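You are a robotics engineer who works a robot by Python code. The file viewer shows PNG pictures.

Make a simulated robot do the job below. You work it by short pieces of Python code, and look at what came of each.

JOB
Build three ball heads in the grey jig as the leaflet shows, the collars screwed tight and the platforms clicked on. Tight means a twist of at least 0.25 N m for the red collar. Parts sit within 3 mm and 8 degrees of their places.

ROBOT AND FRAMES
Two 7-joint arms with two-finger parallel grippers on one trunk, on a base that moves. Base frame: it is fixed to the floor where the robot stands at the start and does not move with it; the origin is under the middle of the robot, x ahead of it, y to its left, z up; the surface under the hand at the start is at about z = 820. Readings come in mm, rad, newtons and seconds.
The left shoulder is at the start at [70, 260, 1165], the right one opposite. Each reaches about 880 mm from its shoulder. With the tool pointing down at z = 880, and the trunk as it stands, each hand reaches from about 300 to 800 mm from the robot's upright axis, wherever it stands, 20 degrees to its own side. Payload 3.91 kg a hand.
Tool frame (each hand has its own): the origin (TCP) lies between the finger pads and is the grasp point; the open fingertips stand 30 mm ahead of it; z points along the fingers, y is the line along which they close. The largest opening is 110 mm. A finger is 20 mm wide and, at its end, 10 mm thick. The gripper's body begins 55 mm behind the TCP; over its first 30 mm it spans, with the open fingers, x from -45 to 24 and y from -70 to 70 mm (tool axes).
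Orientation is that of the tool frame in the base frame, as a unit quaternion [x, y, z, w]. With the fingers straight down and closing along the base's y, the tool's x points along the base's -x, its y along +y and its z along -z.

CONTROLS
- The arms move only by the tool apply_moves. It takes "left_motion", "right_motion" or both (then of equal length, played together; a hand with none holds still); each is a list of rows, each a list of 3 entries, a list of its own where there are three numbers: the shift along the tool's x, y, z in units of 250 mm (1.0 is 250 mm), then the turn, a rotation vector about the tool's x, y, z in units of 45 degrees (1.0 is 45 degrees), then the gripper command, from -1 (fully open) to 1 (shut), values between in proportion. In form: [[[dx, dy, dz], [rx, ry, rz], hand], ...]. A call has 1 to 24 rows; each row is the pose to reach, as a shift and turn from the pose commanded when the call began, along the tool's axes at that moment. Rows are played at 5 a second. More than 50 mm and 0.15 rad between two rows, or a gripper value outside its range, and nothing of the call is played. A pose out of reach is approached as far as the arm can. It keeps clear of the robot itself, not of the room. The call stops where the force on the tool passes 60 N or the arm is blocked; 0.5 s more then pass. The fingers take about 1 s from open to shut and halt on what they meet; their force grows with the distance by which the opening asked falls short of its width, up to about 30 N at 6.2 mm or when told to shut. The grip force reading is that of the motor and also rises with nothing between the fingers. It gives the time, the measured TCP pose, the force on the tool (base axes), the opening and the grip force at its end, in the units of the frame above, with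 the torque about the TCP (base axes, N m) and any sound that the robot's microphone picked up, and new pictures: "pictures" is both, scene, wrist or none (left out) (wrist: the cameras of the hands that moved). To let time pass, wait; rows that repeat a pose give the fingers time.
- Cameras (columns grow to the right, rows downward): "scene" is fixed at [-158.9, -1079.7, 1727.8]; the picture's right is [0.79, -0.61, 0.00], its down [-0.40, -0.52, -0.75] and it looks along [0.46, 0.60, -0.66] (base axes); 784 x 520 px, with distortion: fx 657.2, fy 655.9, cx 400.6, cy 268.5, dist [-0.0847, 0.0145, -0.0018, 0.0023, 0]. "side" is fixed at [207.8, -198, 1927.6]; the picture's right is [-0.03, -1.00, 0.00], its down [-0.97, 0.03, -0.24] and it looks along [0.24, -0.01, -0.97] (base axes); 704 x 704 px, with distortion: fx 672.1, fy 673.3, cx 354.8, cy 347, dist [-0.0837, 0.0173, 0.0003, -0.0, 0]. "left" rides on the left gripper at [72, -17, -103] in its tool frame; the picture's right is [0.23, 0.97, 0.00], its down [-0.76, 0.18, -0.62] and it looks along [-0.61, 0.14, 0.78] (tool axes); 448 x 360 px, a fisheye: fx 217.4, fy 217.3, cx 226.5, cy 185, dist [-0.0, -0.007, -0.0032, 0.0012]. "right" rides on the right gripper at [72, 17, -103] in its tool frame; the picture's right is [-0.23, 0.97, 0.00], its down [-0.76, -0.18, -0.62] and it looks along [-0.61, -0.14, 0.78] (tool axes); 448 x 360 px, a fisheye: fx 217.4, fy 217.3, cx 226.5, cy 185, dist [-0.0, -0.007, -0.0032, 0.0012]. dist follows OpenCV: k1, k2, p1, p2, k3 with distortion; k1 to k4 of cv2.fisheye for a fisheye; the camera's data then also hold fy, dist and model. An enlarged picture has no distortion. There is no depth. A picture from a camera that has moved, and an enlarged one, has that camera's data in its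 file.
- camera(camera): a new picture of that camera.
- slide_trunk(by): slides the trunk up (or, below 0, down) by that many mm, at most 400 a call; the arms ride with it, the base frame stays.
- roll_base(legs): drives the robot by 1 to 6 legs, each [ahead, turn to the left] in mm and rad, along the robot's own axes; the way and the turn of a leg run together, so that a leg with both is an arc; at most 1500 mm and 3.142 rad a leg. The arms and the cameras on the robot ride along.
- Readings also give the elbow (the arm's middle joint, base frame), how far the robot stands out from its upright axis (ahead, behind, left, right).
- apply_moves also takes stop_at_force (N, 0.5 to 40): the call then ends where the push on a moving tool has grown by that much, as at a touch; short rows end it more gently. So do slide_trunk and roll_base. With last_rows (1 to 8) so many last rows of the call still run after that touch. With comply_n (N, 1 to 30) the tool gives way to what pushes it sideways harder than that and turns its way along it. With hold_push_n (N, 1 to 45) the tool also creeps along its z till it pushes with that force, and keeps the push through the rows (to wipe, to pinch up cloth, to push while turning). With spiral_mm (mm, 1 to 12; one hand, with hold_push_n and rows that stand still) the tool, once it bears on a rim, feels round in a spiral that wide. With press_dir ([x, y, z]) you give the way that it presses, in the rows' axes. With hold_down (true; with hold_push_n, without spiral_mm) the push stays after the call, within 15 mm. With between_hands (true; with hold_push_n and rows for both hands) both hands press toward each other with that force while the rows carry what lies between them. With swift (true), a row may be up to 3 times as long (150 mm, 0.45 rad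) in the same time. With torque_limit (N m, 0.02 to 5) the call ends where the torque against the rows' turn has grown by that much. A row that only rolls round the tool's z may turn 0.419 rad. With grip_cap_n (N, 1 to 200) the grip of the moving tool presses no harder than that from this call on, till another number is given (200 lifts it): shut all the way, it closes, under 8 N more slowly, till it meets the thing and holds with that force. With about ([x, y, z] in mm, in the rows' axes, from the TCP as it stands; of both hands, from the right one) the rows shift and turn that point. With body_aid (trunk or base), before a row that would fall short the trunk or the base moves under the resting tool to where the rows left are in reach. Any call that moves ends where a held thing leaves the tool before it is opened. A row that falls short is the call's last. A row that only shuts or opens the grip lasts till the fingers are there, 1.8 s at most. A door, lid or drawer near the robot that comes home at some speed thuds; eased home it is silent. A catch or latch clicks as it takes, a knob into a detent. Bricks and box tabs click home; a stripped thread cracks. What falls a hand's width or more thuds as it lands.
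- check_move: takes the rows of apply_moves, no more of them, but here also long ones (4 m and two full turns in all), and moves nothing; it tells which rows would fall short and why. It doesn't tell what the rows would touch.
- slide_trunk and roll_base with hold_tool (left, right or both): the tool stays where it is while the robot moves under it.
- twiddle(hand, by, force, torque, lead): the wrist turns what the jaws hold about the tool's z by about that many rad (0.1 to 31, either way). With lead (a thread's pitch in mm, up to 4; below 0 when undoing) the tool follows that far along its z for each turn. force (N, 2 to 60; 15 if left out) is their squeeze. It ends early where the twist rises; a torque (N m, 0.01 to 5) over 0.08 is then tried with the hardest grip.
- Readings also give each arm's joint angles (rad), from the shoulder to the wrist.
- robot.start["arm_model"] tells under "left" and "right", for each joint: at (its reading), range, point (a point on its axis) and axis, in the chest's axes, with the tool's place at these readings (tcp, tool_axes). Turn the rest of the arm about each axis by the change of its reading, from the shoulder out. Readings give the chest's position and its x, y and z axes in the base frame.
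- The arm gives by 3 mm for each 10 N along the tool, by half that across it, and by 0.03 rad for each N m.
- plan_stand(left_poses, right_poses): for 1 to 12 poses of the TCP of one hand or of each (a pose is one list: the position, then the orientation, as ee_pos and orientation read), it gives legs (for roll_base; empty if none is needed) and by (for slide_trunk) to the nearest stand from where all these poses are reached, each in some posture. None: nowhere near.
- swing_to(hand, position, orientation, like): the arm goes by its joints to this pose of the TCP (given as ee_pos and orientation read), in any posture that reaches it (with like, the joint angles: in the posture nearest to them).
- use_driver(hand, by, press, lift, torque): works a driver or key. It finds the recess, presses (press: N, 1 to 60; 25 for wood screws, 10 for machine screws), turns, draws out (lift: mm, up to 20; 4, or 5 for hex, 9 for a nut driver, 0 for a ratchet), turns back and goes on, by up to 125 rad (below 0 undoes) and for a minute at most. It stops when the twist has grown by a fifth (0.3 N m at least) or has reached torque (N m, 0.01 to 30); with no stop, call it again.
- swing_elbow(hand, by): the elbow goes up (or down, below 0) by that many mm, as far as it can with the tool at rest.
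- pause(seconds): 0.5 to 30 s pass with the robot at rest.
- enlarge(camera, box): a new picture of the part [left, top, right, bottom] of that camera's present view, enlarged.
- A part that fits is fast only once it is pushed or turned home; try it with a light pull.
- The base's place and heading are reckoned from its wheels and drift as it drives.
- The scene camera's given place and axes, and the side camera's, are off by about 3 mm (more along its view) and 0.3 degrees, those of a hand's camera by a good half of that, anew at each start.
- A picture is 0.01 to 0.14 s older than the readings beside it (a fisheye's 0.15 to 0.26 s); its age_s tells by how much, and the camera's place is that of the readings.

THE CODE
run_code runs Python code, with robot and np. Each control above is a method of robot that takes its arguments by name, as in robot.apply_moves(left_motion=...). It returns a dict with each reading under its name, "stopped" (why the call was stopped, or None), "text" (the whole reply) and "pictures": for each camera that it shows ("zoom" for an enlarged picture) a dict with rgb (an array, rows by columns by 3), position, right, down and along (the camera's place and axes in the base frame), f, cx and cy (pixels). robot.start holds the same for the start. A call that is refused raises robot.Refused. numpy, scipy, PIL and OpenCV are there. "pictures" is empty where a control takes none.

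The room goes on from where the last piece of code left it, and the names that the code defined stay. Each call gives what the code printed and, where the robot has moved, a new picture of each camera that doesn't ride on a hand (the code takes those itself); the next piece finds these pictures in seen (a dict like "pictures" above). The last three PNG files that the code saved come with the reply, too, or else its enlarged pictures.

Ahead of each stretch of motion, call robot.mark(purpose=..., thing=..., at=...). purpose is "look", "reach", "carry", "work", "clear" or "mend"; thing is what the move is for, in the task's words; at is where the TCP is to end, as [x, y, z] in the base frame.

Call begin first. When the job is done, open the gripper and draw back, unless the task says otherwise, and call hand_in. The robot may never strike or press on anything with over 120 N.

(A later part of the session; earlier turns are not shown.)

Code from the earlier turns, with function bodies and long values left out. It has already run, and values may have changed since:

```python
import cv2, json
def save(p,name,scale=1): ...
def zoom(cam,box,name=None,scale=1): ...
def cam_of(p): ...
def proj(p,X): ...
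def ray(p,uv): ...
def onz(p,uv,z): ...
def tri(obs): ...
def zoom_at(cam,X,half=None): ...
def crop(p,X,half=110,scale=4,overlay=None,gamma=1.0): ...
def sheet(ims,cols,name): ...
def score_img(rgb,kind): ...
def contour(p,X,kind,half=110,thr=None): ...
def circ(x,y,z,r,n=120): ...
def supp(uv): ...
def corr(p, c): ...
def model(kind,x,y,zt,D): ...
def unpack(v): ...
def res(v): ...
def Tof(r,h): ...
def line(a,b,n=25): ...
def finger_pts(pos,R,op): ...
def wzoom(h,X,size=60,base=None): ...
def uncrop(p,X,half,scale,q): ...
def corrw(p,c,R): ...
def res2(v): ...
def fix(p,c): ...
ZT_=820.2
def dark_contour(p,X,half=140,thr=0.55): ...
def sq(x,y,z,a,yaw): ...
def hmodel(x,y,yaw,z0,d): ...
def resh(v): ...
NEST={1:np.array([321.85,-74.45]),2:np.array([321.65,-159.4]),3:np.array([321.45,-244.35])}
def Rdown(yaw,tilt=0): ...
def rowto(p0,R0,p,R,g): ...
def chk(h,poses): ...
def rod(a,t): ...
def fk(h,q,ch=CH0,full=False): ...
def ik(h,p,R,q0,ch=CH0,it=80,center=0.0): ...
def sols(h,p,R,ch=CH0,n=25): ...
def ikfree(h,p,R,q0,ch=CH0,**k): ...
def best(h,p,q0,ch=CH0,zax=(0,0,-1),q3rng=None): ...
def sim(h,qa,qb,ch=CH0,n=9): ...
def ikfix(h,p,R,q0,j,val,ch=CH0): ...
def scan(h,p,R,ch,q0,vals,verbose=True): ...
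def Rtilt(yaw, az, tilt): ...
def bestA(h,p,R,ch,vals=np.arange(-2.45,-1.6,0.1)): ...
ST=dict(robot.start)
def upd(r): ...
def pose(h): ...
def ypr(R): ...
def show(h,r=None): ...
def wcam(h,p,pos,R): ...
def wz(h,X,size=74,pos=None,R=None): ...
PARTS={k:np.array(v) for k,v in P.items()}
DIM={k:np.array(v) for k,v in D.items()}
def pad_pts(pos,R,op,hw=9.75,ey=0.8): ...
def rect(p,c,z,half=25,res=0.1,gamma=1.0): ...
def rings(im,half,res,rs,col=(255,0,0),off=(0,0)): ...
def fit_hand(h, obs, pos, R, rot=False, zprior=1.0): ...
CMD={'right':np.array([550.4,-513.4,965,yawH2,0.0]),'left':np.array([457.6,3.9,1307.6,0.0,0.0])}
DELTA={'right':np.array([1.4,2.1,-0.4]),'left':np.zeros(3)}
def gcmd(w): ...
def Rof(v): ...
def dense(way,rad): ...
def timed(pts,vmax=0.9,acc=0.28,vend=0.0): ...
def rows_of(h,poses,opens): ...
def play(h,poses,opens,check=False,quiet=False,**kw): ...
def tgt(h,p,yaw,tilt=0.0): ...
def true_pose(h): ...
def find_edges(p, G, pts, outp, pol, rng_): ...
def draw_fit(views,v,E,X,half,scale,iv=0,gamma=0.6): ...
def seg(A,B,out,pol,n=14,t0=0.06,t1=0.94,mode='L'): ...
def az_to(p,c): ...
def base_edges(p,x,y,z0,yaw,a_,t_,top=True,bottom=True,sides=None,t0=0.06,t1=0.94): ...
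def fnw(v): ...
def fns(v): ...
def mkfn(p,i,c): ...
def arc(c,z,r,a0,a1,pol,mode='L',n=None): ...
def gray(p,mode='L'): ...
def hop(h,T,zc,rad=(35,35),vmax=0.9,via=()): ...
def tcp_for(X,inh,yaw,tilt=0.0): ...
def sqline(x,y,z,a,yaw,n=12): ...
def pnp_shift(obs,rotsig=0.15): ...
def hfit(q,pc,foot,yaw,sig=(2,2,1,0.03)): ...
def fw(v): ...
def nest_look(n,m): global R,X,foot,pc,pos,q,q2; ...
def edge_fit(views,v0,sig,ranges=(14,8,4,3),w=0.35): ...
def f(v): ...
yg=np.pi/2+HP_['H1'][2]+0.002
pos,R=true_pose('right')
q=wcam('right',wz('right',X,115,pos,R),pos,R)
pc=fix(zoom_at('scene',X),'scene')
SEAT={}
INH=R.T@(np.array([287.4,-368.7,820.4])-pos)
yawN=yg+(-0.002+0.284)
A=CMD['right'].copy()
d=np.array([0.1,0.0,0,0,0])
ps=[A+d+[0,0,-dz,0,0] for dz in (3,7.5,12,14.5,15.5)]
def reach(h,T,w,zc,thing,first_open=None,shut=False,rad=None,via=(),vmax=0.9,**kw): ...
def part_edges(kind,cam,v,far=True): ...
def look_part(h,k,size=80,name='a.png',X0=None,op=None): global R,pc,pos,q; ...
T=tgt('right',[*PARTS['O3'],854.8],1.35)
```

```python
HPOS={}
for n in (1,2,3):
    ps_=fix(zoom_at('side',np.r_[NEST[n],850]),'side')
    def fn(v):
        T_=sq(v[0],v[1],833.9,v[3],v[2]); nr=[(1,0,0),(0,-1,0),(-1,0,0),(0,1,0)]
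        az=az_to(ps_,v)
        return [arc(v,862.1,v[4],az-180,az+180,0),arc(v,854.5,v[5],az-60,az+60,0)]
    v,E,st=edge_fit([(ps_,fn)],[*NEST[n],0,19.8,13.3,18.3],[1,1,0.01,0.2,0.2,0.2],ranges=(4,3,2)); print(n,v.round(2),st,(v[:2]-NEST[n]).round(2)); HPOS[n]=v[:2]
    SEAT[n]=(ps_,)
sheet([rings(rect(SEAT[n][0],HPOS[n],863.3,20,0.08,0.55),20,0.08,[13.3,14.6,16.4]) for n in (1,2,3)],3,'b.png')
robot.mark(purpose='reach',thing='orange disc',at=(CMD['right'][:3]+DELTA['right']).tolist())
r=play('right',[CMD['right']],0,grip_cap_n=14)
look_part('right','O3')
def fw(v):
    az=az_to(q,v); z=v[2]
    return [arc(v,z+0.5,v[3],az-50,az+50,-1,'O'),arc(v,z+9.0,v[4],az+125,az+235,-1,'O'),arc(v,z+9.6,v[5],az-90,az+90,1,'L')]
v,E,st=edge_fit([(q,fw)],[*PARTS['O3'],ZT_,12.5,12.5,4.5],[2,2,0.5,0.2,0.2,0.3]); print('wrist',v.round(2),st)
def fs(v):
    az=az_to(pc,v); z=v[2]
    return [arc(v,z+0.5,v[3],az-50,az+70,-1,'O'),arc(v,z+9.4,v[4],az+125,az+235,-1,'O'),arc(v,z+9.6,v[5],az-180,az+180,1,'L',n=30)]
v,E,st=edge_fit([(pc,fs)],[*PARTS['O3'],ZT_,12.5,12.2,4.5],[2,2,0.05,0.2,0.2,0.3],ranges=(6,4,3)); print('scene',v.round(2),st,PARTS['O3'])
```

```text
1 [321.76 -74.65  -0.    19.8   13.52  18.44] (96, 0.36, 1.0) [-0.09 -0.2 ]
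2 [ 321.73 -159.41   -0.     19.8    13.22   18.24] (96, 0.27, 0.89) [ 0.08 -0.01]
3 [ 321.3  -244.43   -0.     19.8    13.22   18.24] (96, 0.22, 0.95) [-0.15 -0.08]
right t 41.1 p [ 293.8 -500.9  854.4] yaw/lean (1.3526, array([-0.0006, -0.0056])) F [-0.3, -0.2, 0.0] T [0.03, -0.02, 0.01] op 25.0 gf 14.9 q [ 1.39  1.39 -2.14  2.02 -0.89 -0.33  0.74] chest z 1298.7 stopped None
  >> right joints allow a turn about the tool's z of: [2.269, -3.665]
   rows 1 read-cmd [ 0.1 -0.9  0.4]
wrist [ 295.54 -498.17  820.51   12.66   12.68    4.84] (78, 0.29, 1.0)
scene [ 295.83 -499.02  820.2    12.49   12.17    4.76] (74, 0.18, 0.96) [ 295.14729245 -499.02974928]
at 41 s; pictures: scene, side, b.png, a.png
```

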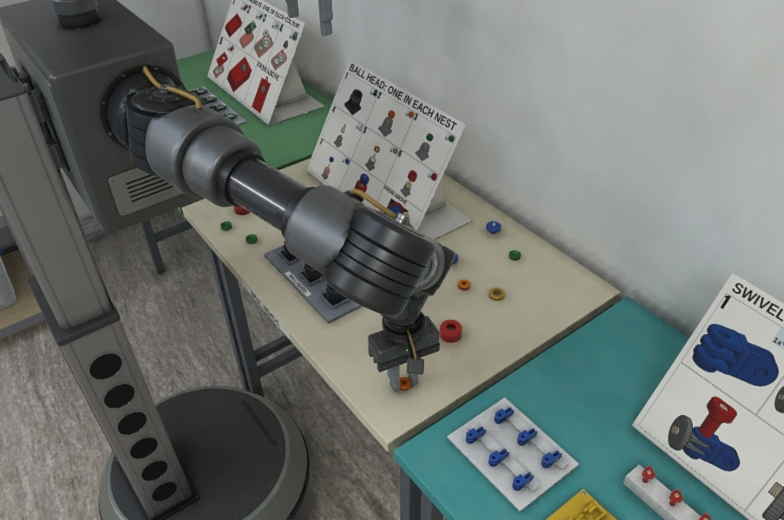

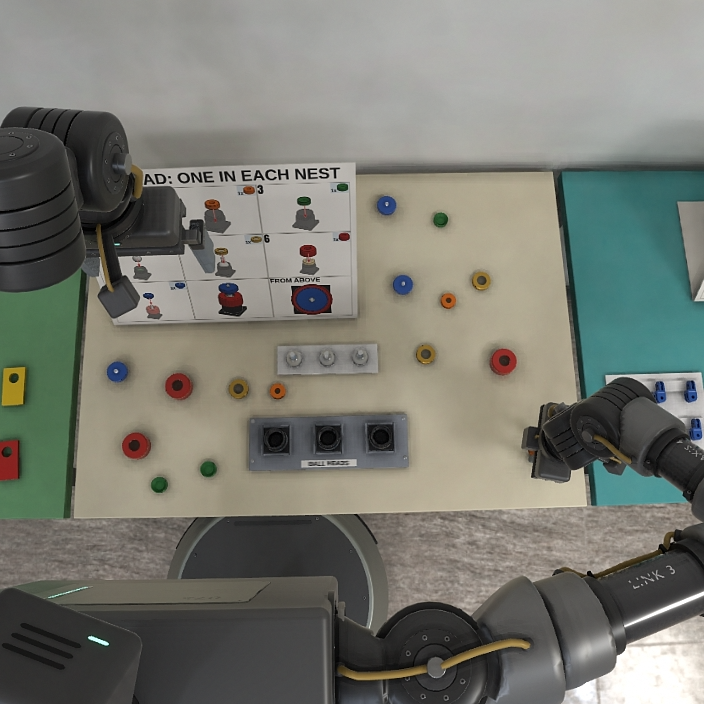

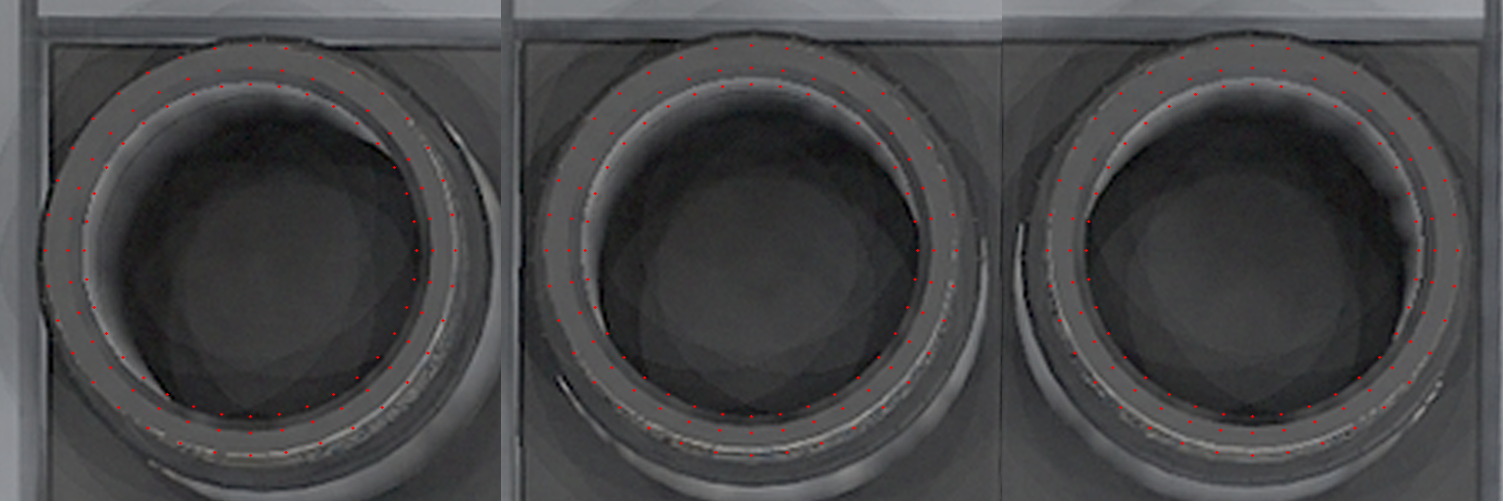

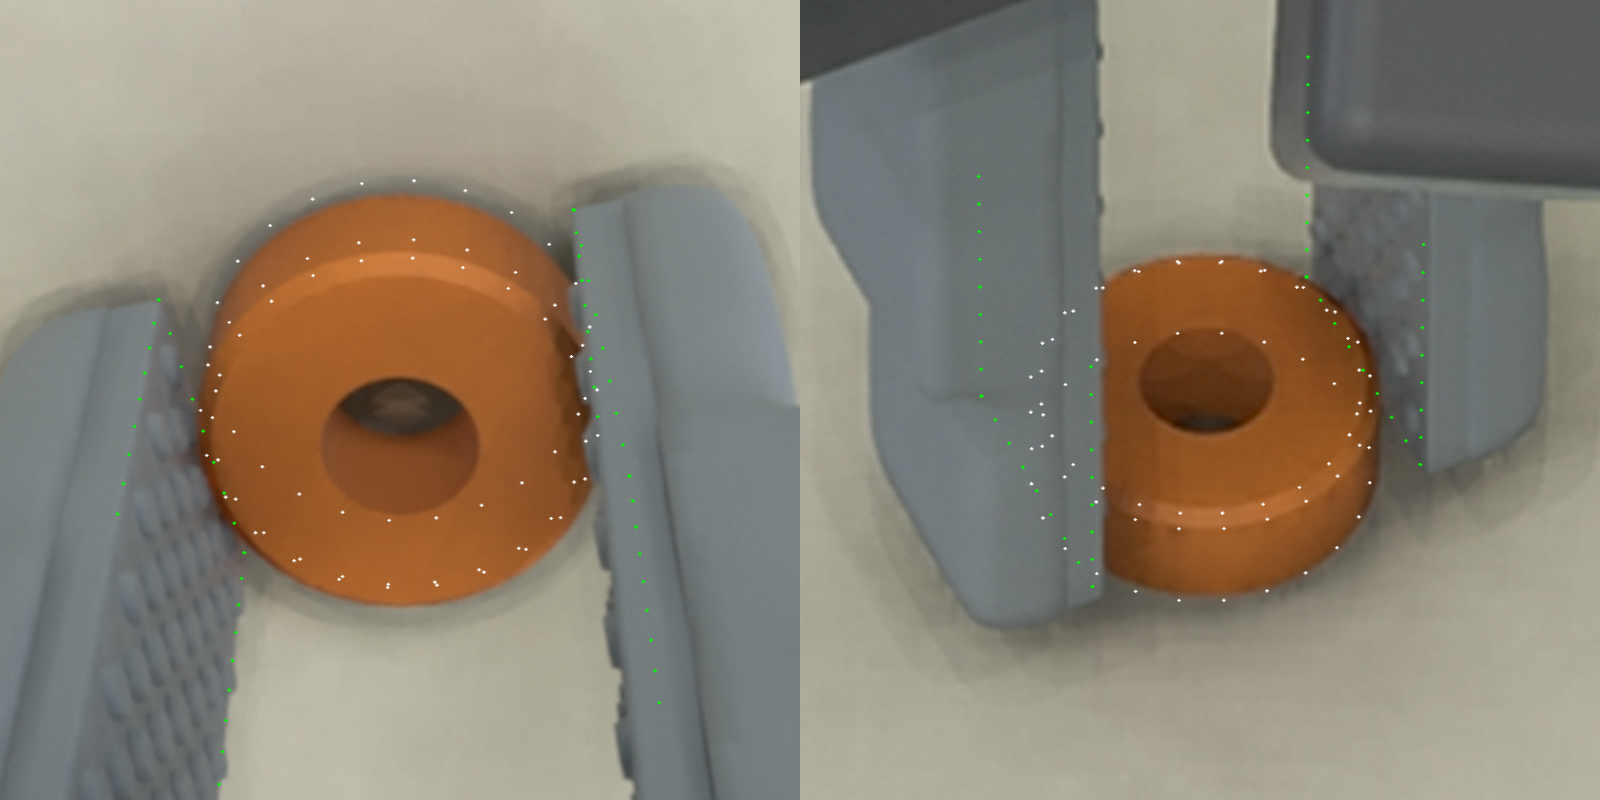

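```python
INH=R.T@(np.array([295.54,-498.2,820.45])-pos); print(INH)
def carry(h,X,yaw,zc,thing,tilt=0.0,rad=None,via=(),vmax=0.9,**kw):
    T=tgt(h,tcp_for(X,INH,yaw,tilt),yaw,tilt); A=CMD[h]
    if rad is None: rad=((min(45,zc-A[2]-12),70),(45,max(zc-T[2]-3,3)))
    ps=hop(h,T,zc,rad=rad,vmax=vmax,via=via)
    robot.mark(purpose='carry',thing=thing,at=(T[:3]+DELTA[h]).round(1).tolist())
    return play(h,ps,0,check=True,**kw)
PE={'O':dict(w=lambda v,az:[arc(v,v[2]+0.5,12.62,az-50,az+50,-1,'O'),arc(v,v[2]+9.0,12.65,az+125,az+235,-1,'O'),arc(v,v[2]+9.6,4.82,az-90,az+90,1,'L')],
             s=lambda v,az:[arc(v,v[2]+0.5,12.5,az-25,az+70,-1,'O'),arc(v,v[2]+9.4,12.17,az+135,az+205,-1,'O')])}
def align(h,n,kind,size=95,use_scene=True,name='a.png',gam=0.6):
    global pos,R,q,pc
    pos,R=true_pose(h); part=pos+R@INH; H=HPOS[n]; X=np.r_[H,866]
    q=wcam(h,wz(h,X,size,pos,R),pos,R); pc=fix(zoom_at('scene',X),'scene')
    def fw(v):
        hc=H-v[:2]; az=az_to(q,H); pp=part+v[3:6]
        return [arc(hc,862.1-v[2],13.4,az-50,az+50,1),arc(hc,854.5-v[2],18.3,az-55,az+55,1)]+PE[kind]['w'](pp,az_to(q,part))
    def fs(v):
        return PE[kind]['s'](part+v[3:6]+v[:3],az_to(pc,part))
    vw=[(q,fw)]+([(pc,fs)] if use_scene else [])
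    v,E,st=edge_fit(vw,np.zeros(6),[1.5,1.5,1.2,0.4,0.4,0.5],ranges=(12,7,4,3))
    P_=part+v[:3]+v[3:]; print('hand off',v[:3].round(2),'in-hand',v[3:].round(2),st,'part',P_.round(2),'need',(H-P_[:2]).round(2))
    vw=[(q,fw),(pc,fs)]
    sheet([draw_fit(vw,v,E,X,200,2,0,gam),draw_fit(vw,v,E,X,100,4,1,gam)],2,name)
    return v,P_
r=carry('right',[*HPOS[3],869],1.45,918,'orange disc')
v,P_=align('right',3,'O')
```

```text
[-0.89561133 -0.20145329 34.35      ]
right t 43.8 p [ 322.  -246.6  902. ] yaw/lean (1.4491, array([-0.001 ,  0.0071])) F [0.4, 0.7, -0.1] T [-0.04, -0.02, 0.01] op 24.9 gf 14.5 q [ 1.44  0.63 -2.05  2.37 -1.23 -0.47  1.81] chest z 1299.1 stopped None
  >> right joints allow a turn about the tool's z of: [1.047, -4.712]
   rows 11 read-cmd [ 2.4 -0.3 -0.5]
hand off [ 0.68  0.02 -0.38] in-hand [-0.01 -0.03  0.09] (153, 0.48, 0.66) part [ 321.97 -244.43  868.71] need [-0.67  0.  ]
at 44 s; pictures: scene, side, a.png
```

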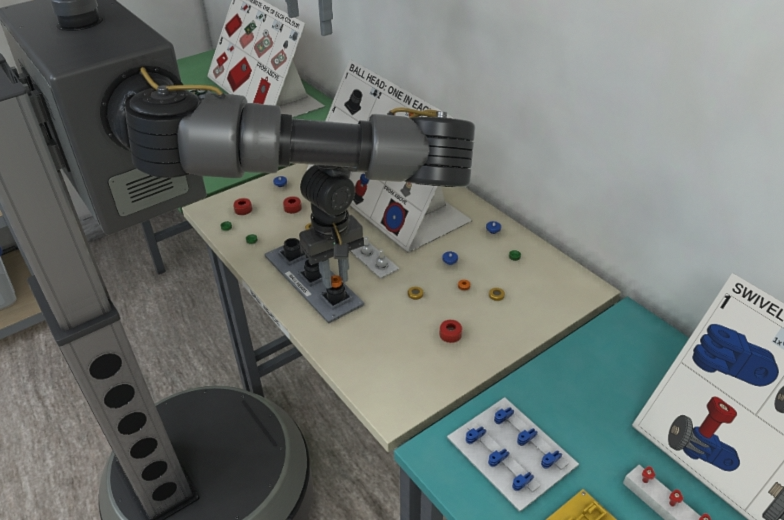

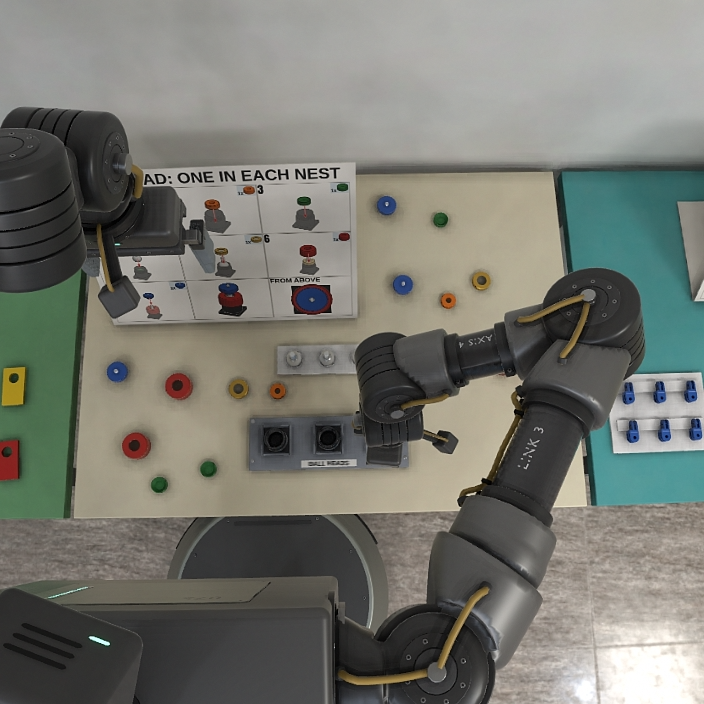

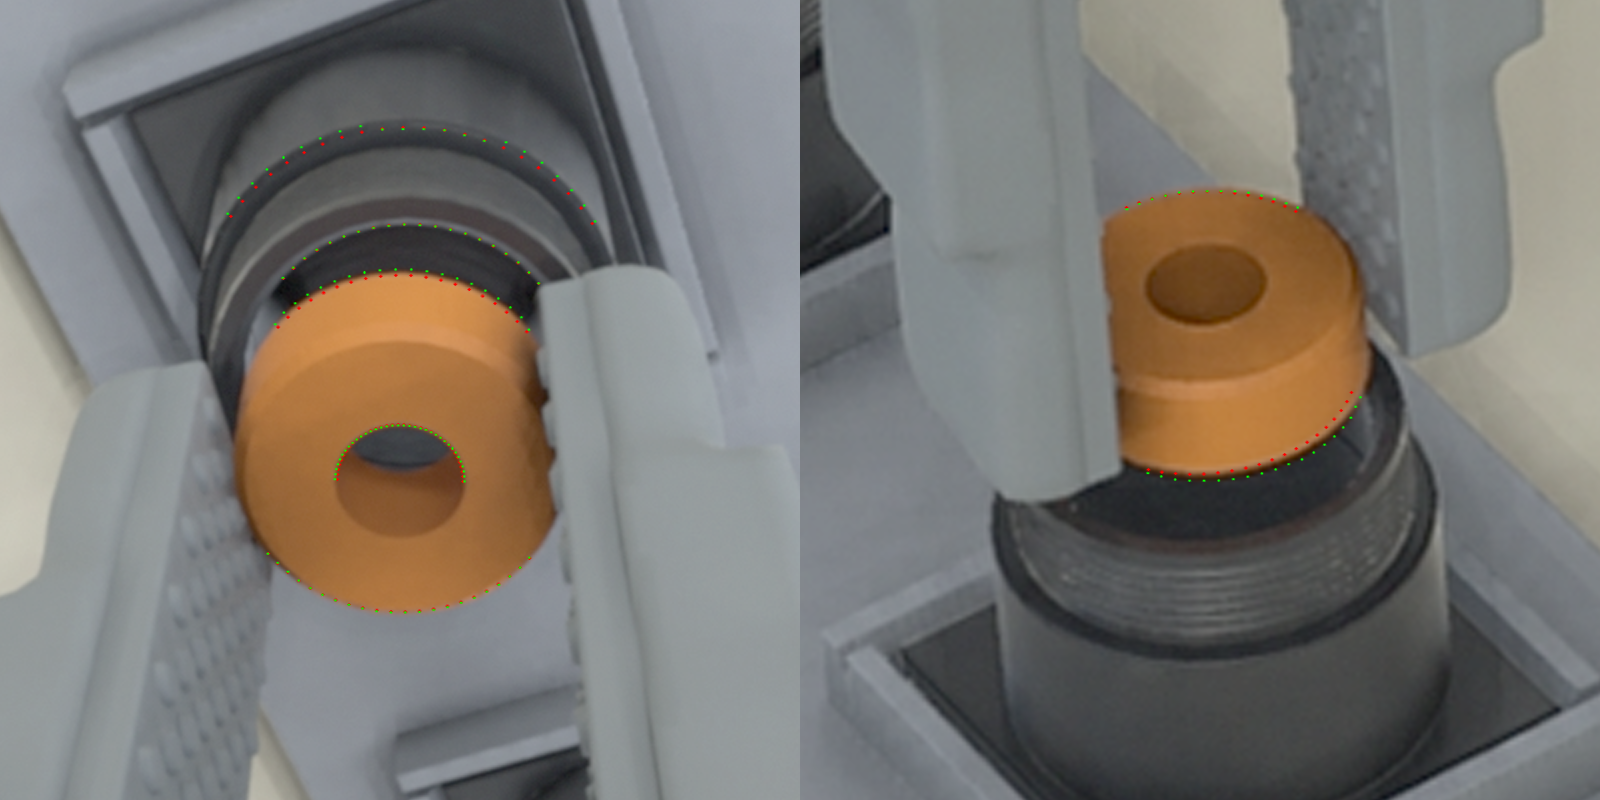

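```python
def gray(p,mode='L'):
    f=p['rgb'].astype(np.float32); R_,G_,B_=f[...,0],f[...,1],f[...,2]
    g={'L':lambda:f.mean(2)/80,'O':lambda:(R_-B_)/80,'Y':lambda:(R_-B_)/80,'R':lambda:(R_-G_)/70,'G':lambda:(G_-(R_+B_)/2)/30,'P':lambda:(B_-R_)/60}[mode]()
    return cv2.GaussianBlur(g,(0,0),0.8)
def lower(h,dxy,dz,thing,steps=None,force=8,purpose='carry',**kw):
    A=CMD[h].copy(); d=np.r_[dxy,0,0,0]
    if steps is None:
        n=int(np.ceil(dz/4.6)); steps=list(np.linspace(0,dz,n+1)[1:]); steps=[min(1.5,dz/3)]+steps[:-1]+[dz] if np.linalg.norm(dxy)>0.9 and steps[0]>3 else steps
    ps=[A+d+[0,0,-z,0,0] for z in steps]
    robot.mark(purpose=purpose,thing=thing,at=(ps[-1][:3]+DELTA[h]).round(1).tolist())
    return play(h,ps,0,stop_at_force=force,**kw)
def view(h,n,z=866,size=95,name='a.png',gam=0.6):
    global pos,R,q,pc
    pos,R=true_pose(h); X=np.r_[HPOS[n],z]
    q=wcam(h,wz(h,X,size,pos,R),pos,R); pc=fix(zoom_at('scene',X),'scene')
    sheet([crop(q,X,200,2,gamma=gam)[0],crop(pc,X,100,4,gamma=gam)[0]],2,name)
r=lower('right',HPOS[3]-P_[:2],10.2,'orange disc')
view('right',3)
```

```text
right t 44.8 p [ 319.1 -246.2  893.5] yaw/lean (1.4476, array([0.0015, 0.0013])) F [0.6, -1.5, 5.6] T [-0.07, -0.03, 0.0] op 24.9 gf 14.9 q [ 1.42  0.63 -2.05  2.35 -1.23 -0.49  1.79] chest z 1299.2 stopped None
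  >> right joints allow a turn about the tool's z of: [1.222, -4.712]
   rows 3 read-cmd [0.2 0.1 1.2]
at 45 s; pictures: scene, side, a.png
```

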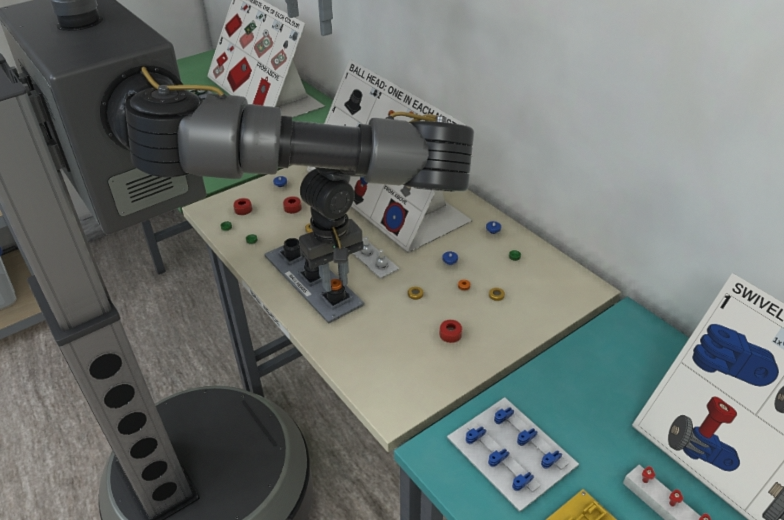

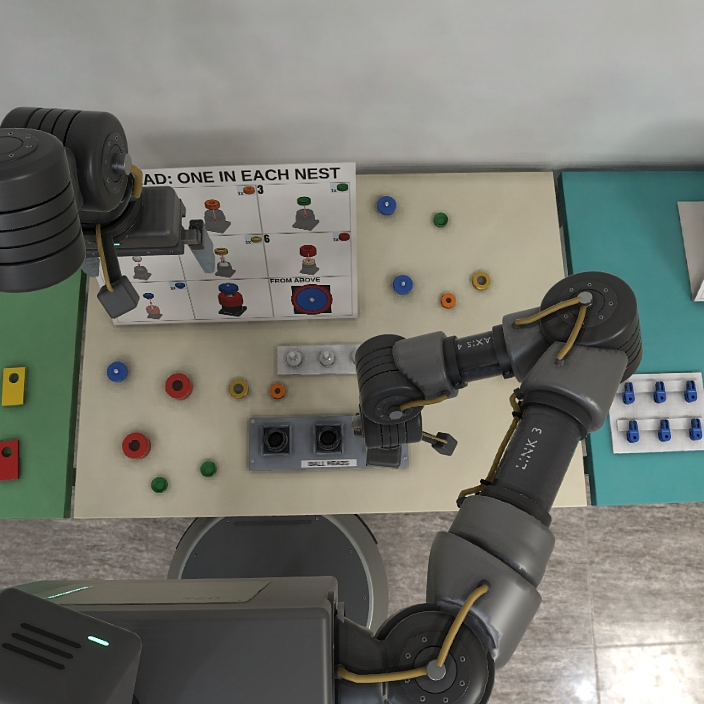

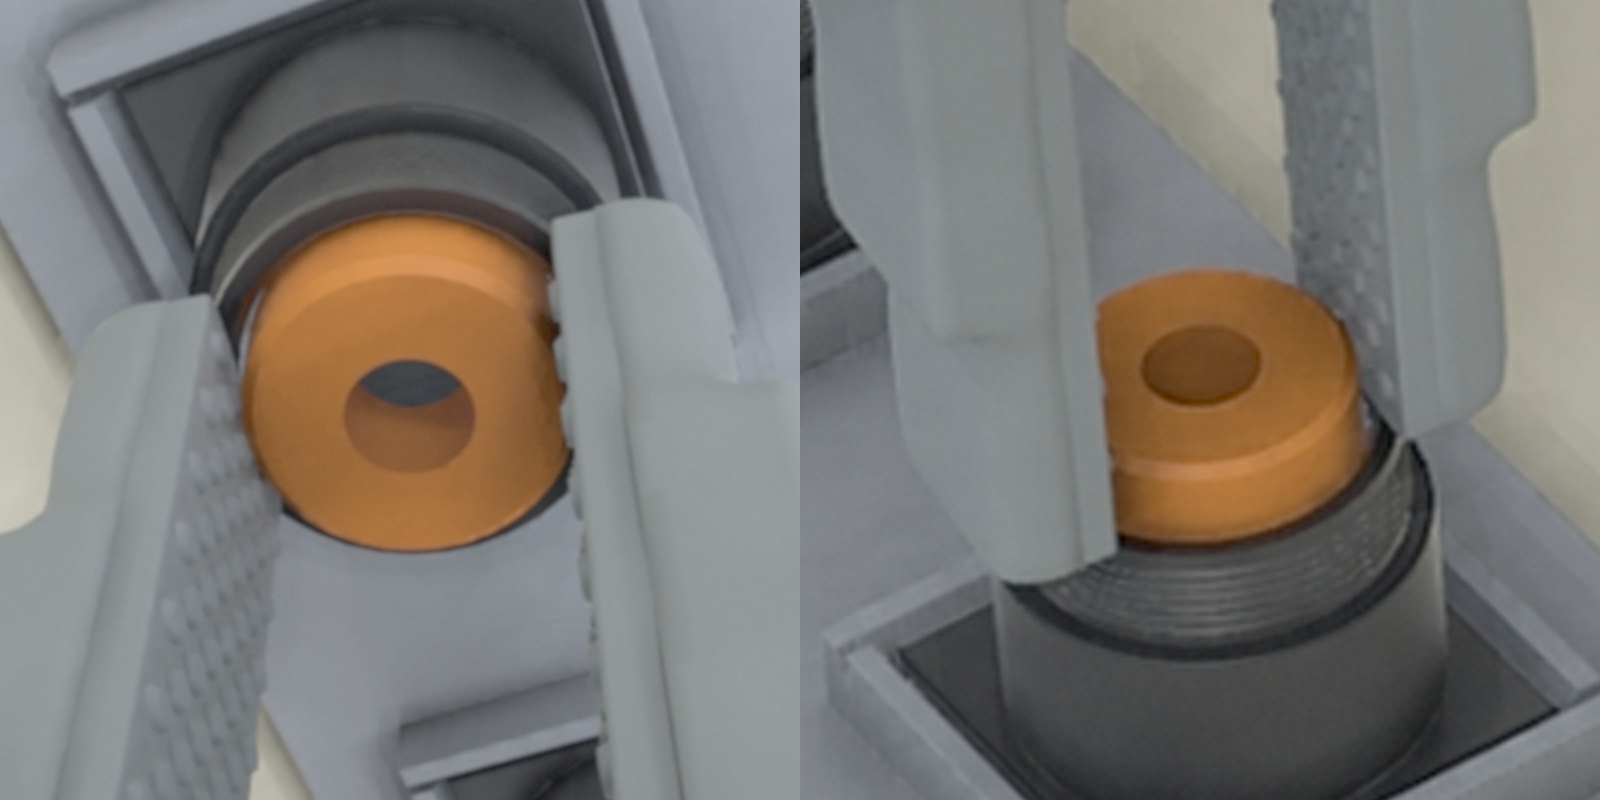

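```python
def reach(h,T,w,zc,thing,first_open=None,ease=0.0,shut=False,rad=None,via=(),vmax=0.9,**kw):
    A0=CMD[h].copy(); A=A0+[0,0,ease,0,0]; CMD[h]=A
    if rad is None: rad=((min(25,max(zc-A[2]-12,5)),50),(50,min(30,zc-T[2]-22)))
    ps=list(hop(h,T,zc,rad=rad,vmax=vmax,via=via)); op=[w]*len(ps); CMD[h]=A0
    if first_open is not None:
        ps=[A]+ps; op=[first_open]*3+op[2:]
        if ease: ps=[A]+ps; op=[0]+op
    if shut: ps=ps+[T]; op=op+[0]
    robot.mark(purpose='reach',thing=thing,at=(T[:3]+DELTA[h]).round(1).tolist())
    return play(h,ps,op,check=True,**kw)
def inhand(h,k,size=80,zsig=0.5):
    global INH
    look_part(h,k,size)
    v,E,st=edge_fit([(q,lambda v:PE[k[0]]['w'](v,az_to(q,v)))],[*PARTS[k],ZT_],[2,2,zsig],ranges=(25,14,7,4,3))
    INH=R.T@(v-pos); print('in hand',INH.round(2),st)
def top(ns=(1,2,3),name='b.png',z=855):
    sheet([crop(fix(zoom_at('side',np.r_[HPOS[n],z]),'side'),np.r_[HPOS[n],z],100,2,gamma=0.6)[0] for n in ns]+[crop(fix(zoom_at('scene',np.r_[HPOS[n],z]),'scene'),np.r_[HPOS[n],z+5],100,2,gamma=0.6)[0] for n in ns],len(ns),name)
DELTA['right']=np.array([1.7,0.8,0.4])
T=tgt('right',[*PARTS['O2'],854.9],1.45)
r=reach('right',T,40,918,'orange disc',first_open=34,ease=1.3,shut=True)
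inhand('right','O2'); top()
```

```text
right t 49.7 p [ 552.3 -370.5  855.3] yaw/lean (1.4491, array([0., 0.])) F [-0.5, 0.3, -0.5] T [0.02, 0.02, 0.01] op 25.0 gf 11.4 q [ 1.43  0.67 -2.01  1.34 -1.03  0.01  0.82] chest z 1300.0 stopped None
  >> right joints allow a turn about the tool's z of: [2.443, -4.014]
   rows 16 read-cmd [0.8 0.1 0.8]
in hand [ 0.13 -0.03 34.99] (78, 0.56, 0.95)
at 50 s; pictures: scene, side, a.png, b.png
```

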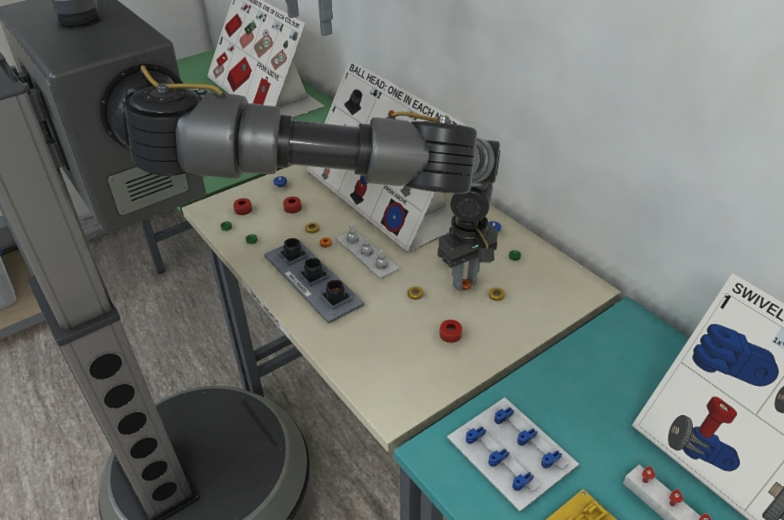

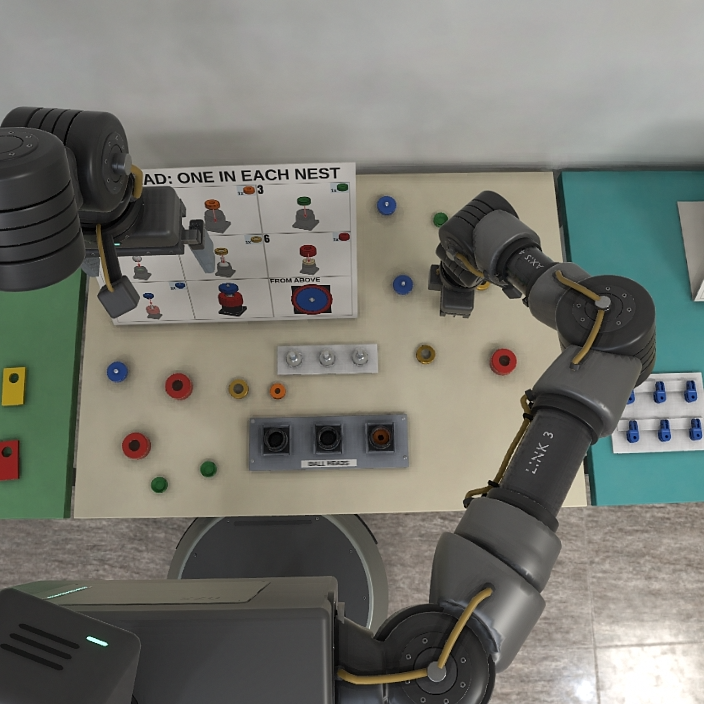

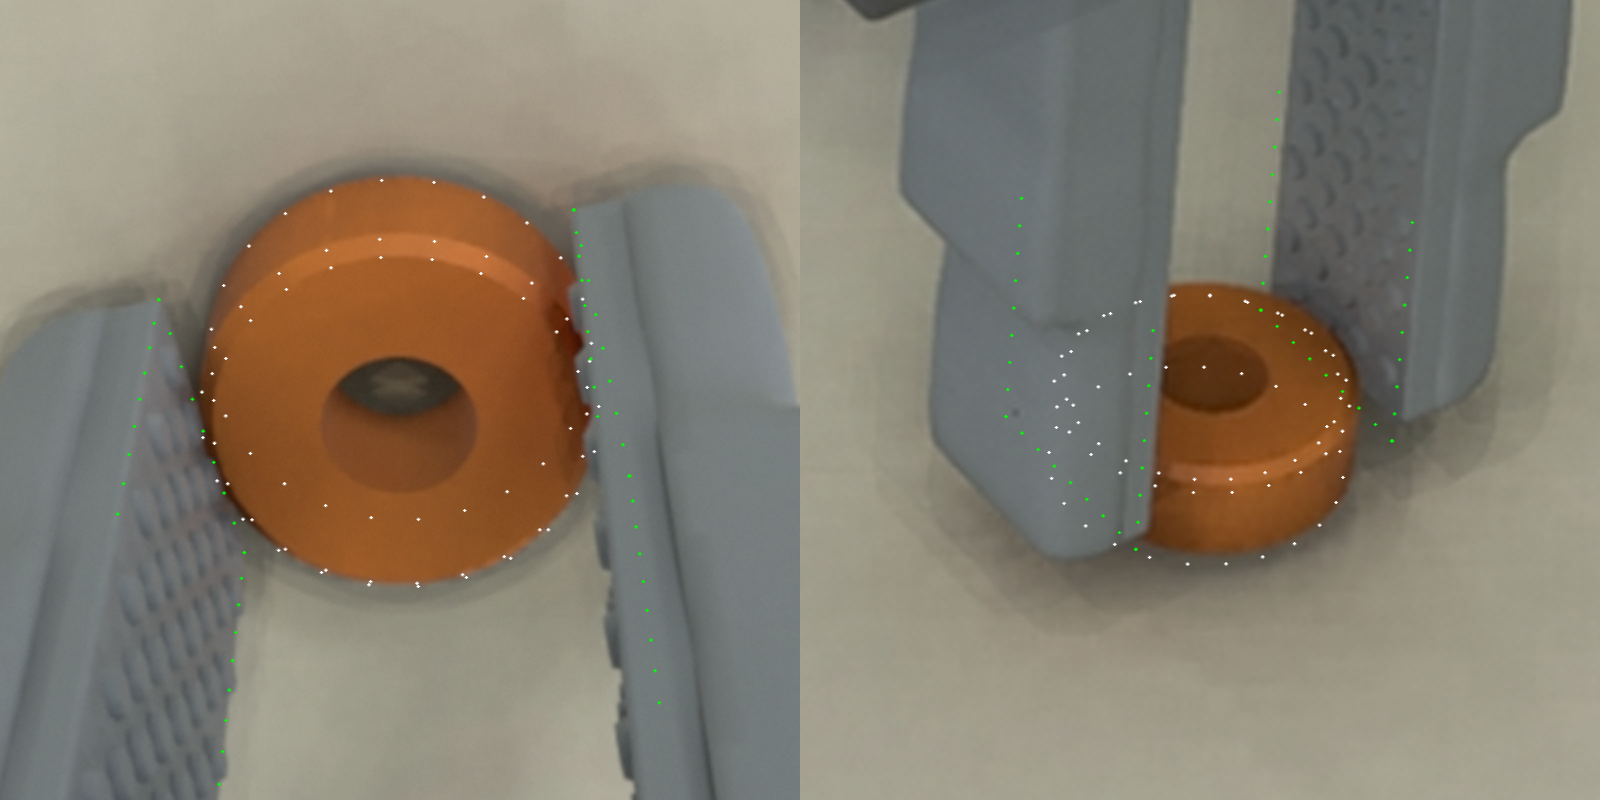

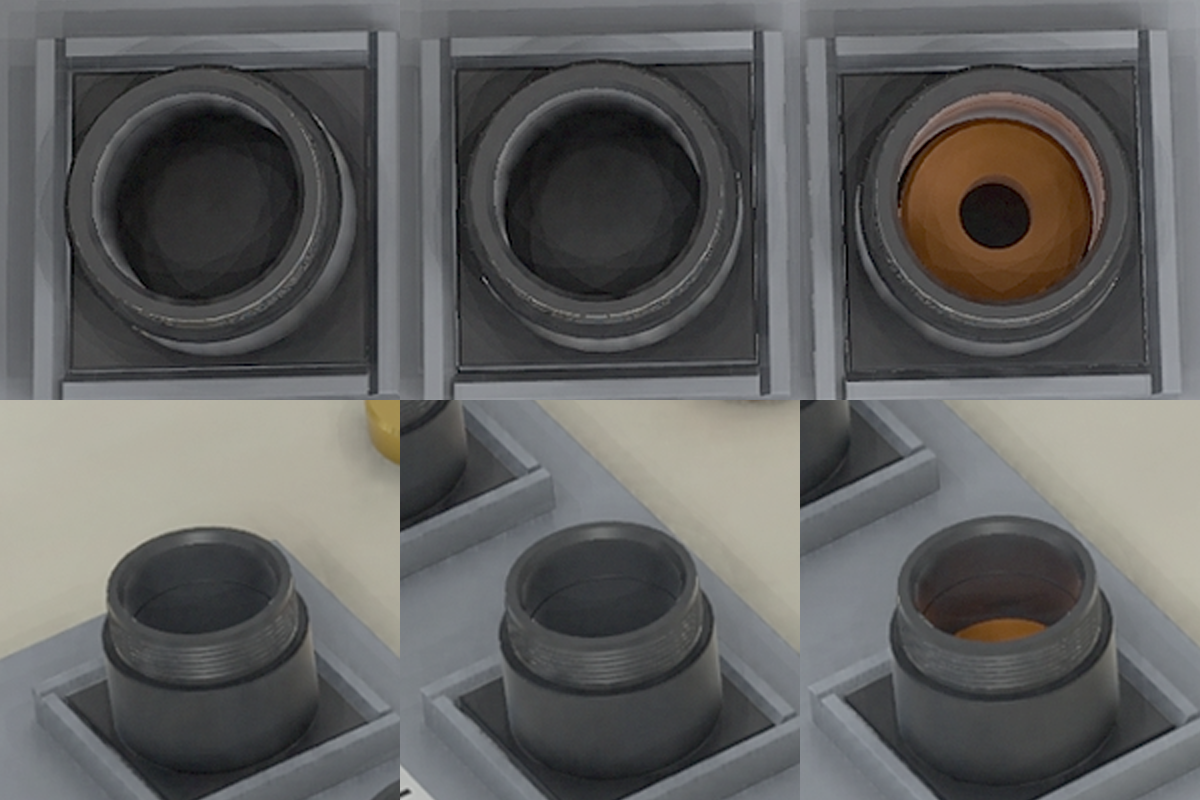

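```python
PE['O']=dict(w=lambda v,az:[arc(v,v[2]+0.5,12.55,az-50,az+50,-1,'O'),arc(v,v[2]+9.0,12.55,az+125,az+235,-1,'O'),arc(v,v[2]+9.6,4.82,az-80,az+80,1,'O')],
             s=lambda v,az:[arc(v,v[2]+0.5,12.5,az-20,az+70,-1,'O'),arc(v,v[2]+9.4,12.15,az+135,az+200,-1,'O')])
inhand('right','O2',zsig=0.8)
r=carry('right',[*HPOS[2],869.5],1.5,920,'orange disc')
v,P_=align('right',2,'O')
```

```text
in hand [ 0.11 -0.01 35.04] (74, 0.22, 0.96)
right t 52.7 p [ 320.9 -162.5  904. ] yaw/lean (1.5029, array([-0.0027,  0.0029])) F [0.7, -0.3, 0.3] T [0.0, 0.03, -0.02] op 25.0 gf 11.5 q [ 1.46  0.32 -2.06  2.31 -1.24 -0.42  2.02] chest z 1299.8 stopped None
  >> right joints allow a turn about the tool's z of: [0.873, -4.887]
   rows 13 read-cmd [ 0.9 -2.4 -0.1]
hand off [ 0.02 -1.16 -0.35] in-hand [-0.02 -0.07  0.02] (147, 0.32, 0.89) part [ 321.73 -160.65  869.17] need [0.   1.23]
at 53 s; pictures: scene, side, a.png
```

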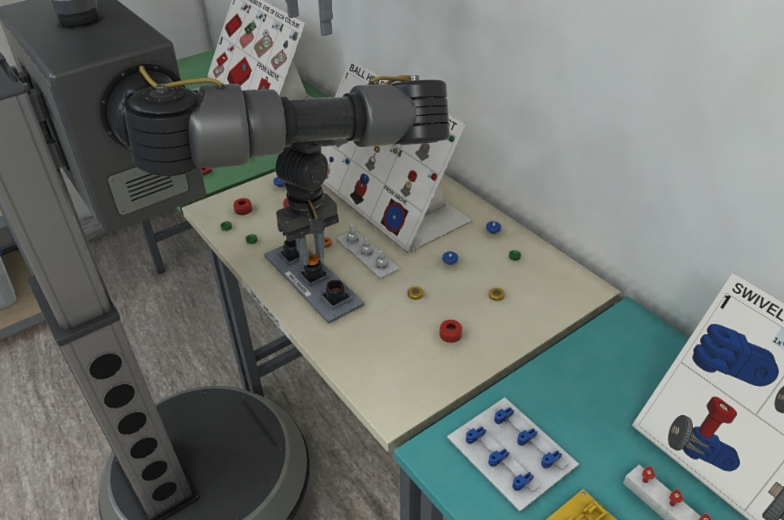

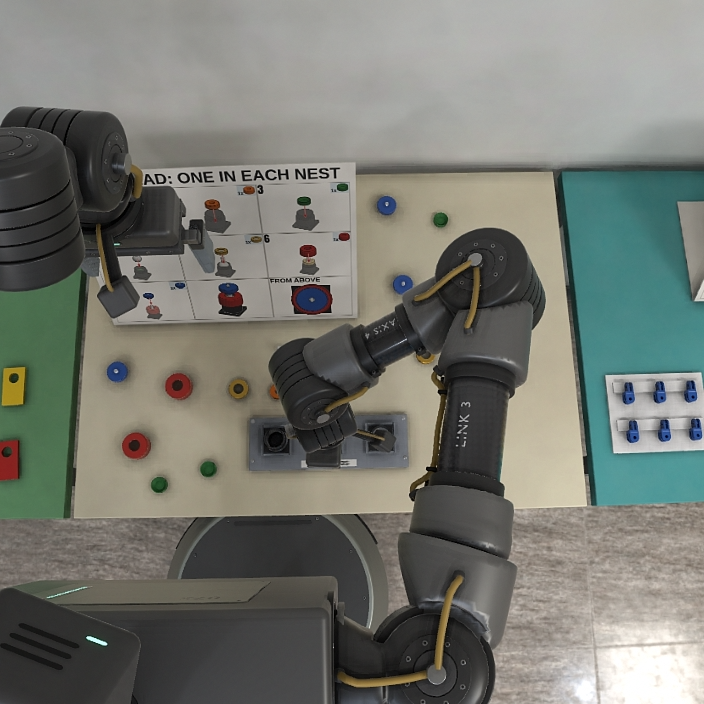

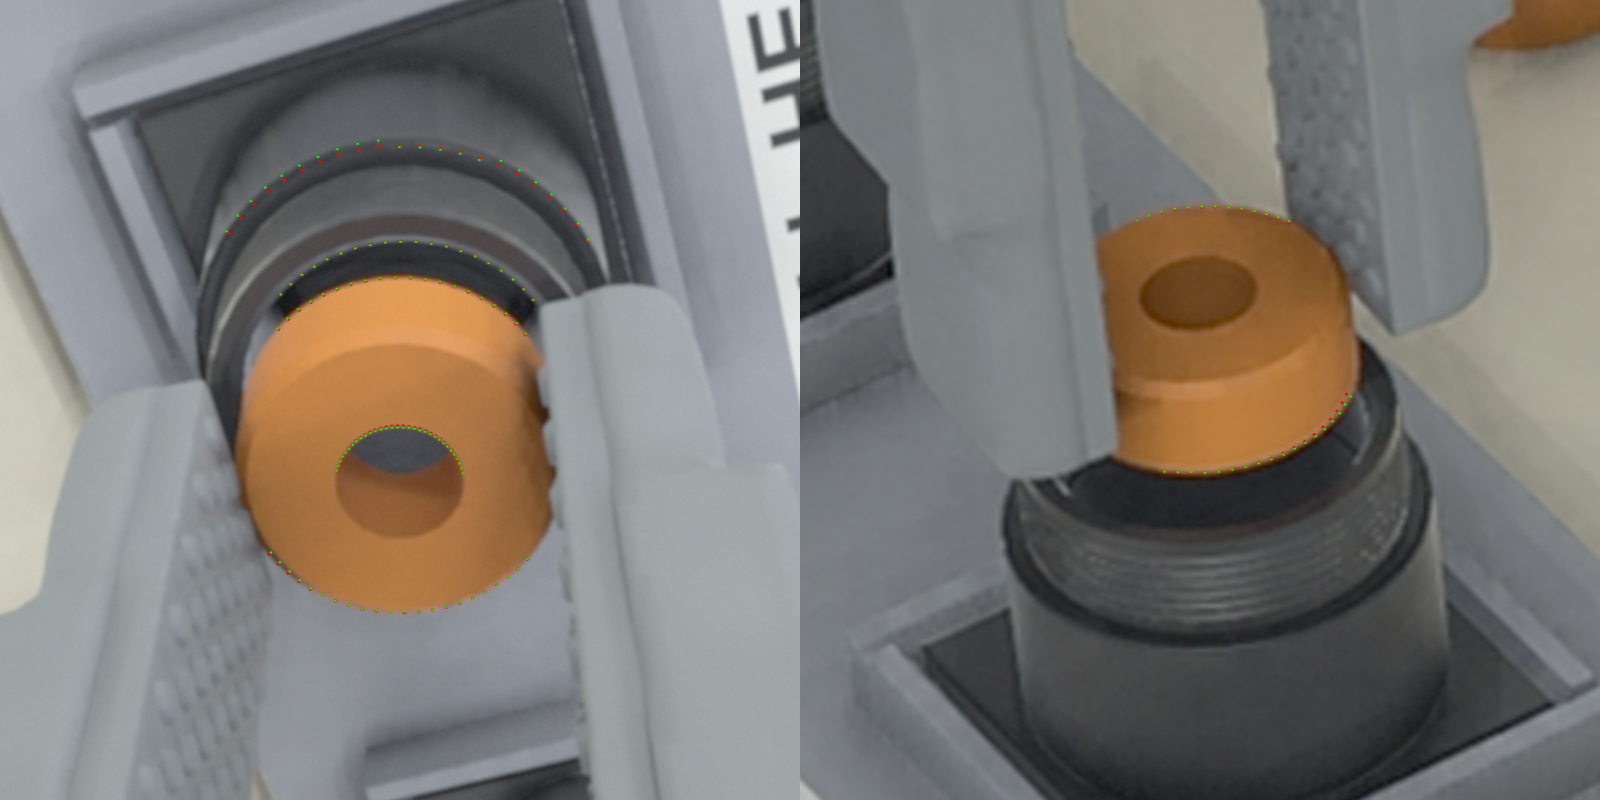

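```python
def tipz(P_): return P_[2]+INH[2]-30
r=lower('right',HPOS[2]-P_[:2],tipz(P_)-865.0,'orange disc')
view('right',2)
```

```text
right t 53.9 p [ 320.9 -159.9  895.5] yaw/lean (1.5029, array([0.0001, 0.0028])) F [0.0, -0.9, -0.3] T [0.01, 0.01, 0.01] op 25.0 gf 11.5 q [ 1.44  0.31 -2.06  2.29 -1.24 -0.44  2.  ] chest z 1299.8 stopped None
  >> right joints allow a turn about the tool's z of: [0.873, -4.887]
   rows 4 read-cmd [ 0.9 -1.   0.6]
at 54 s; pictures: scene, side, a.png
```

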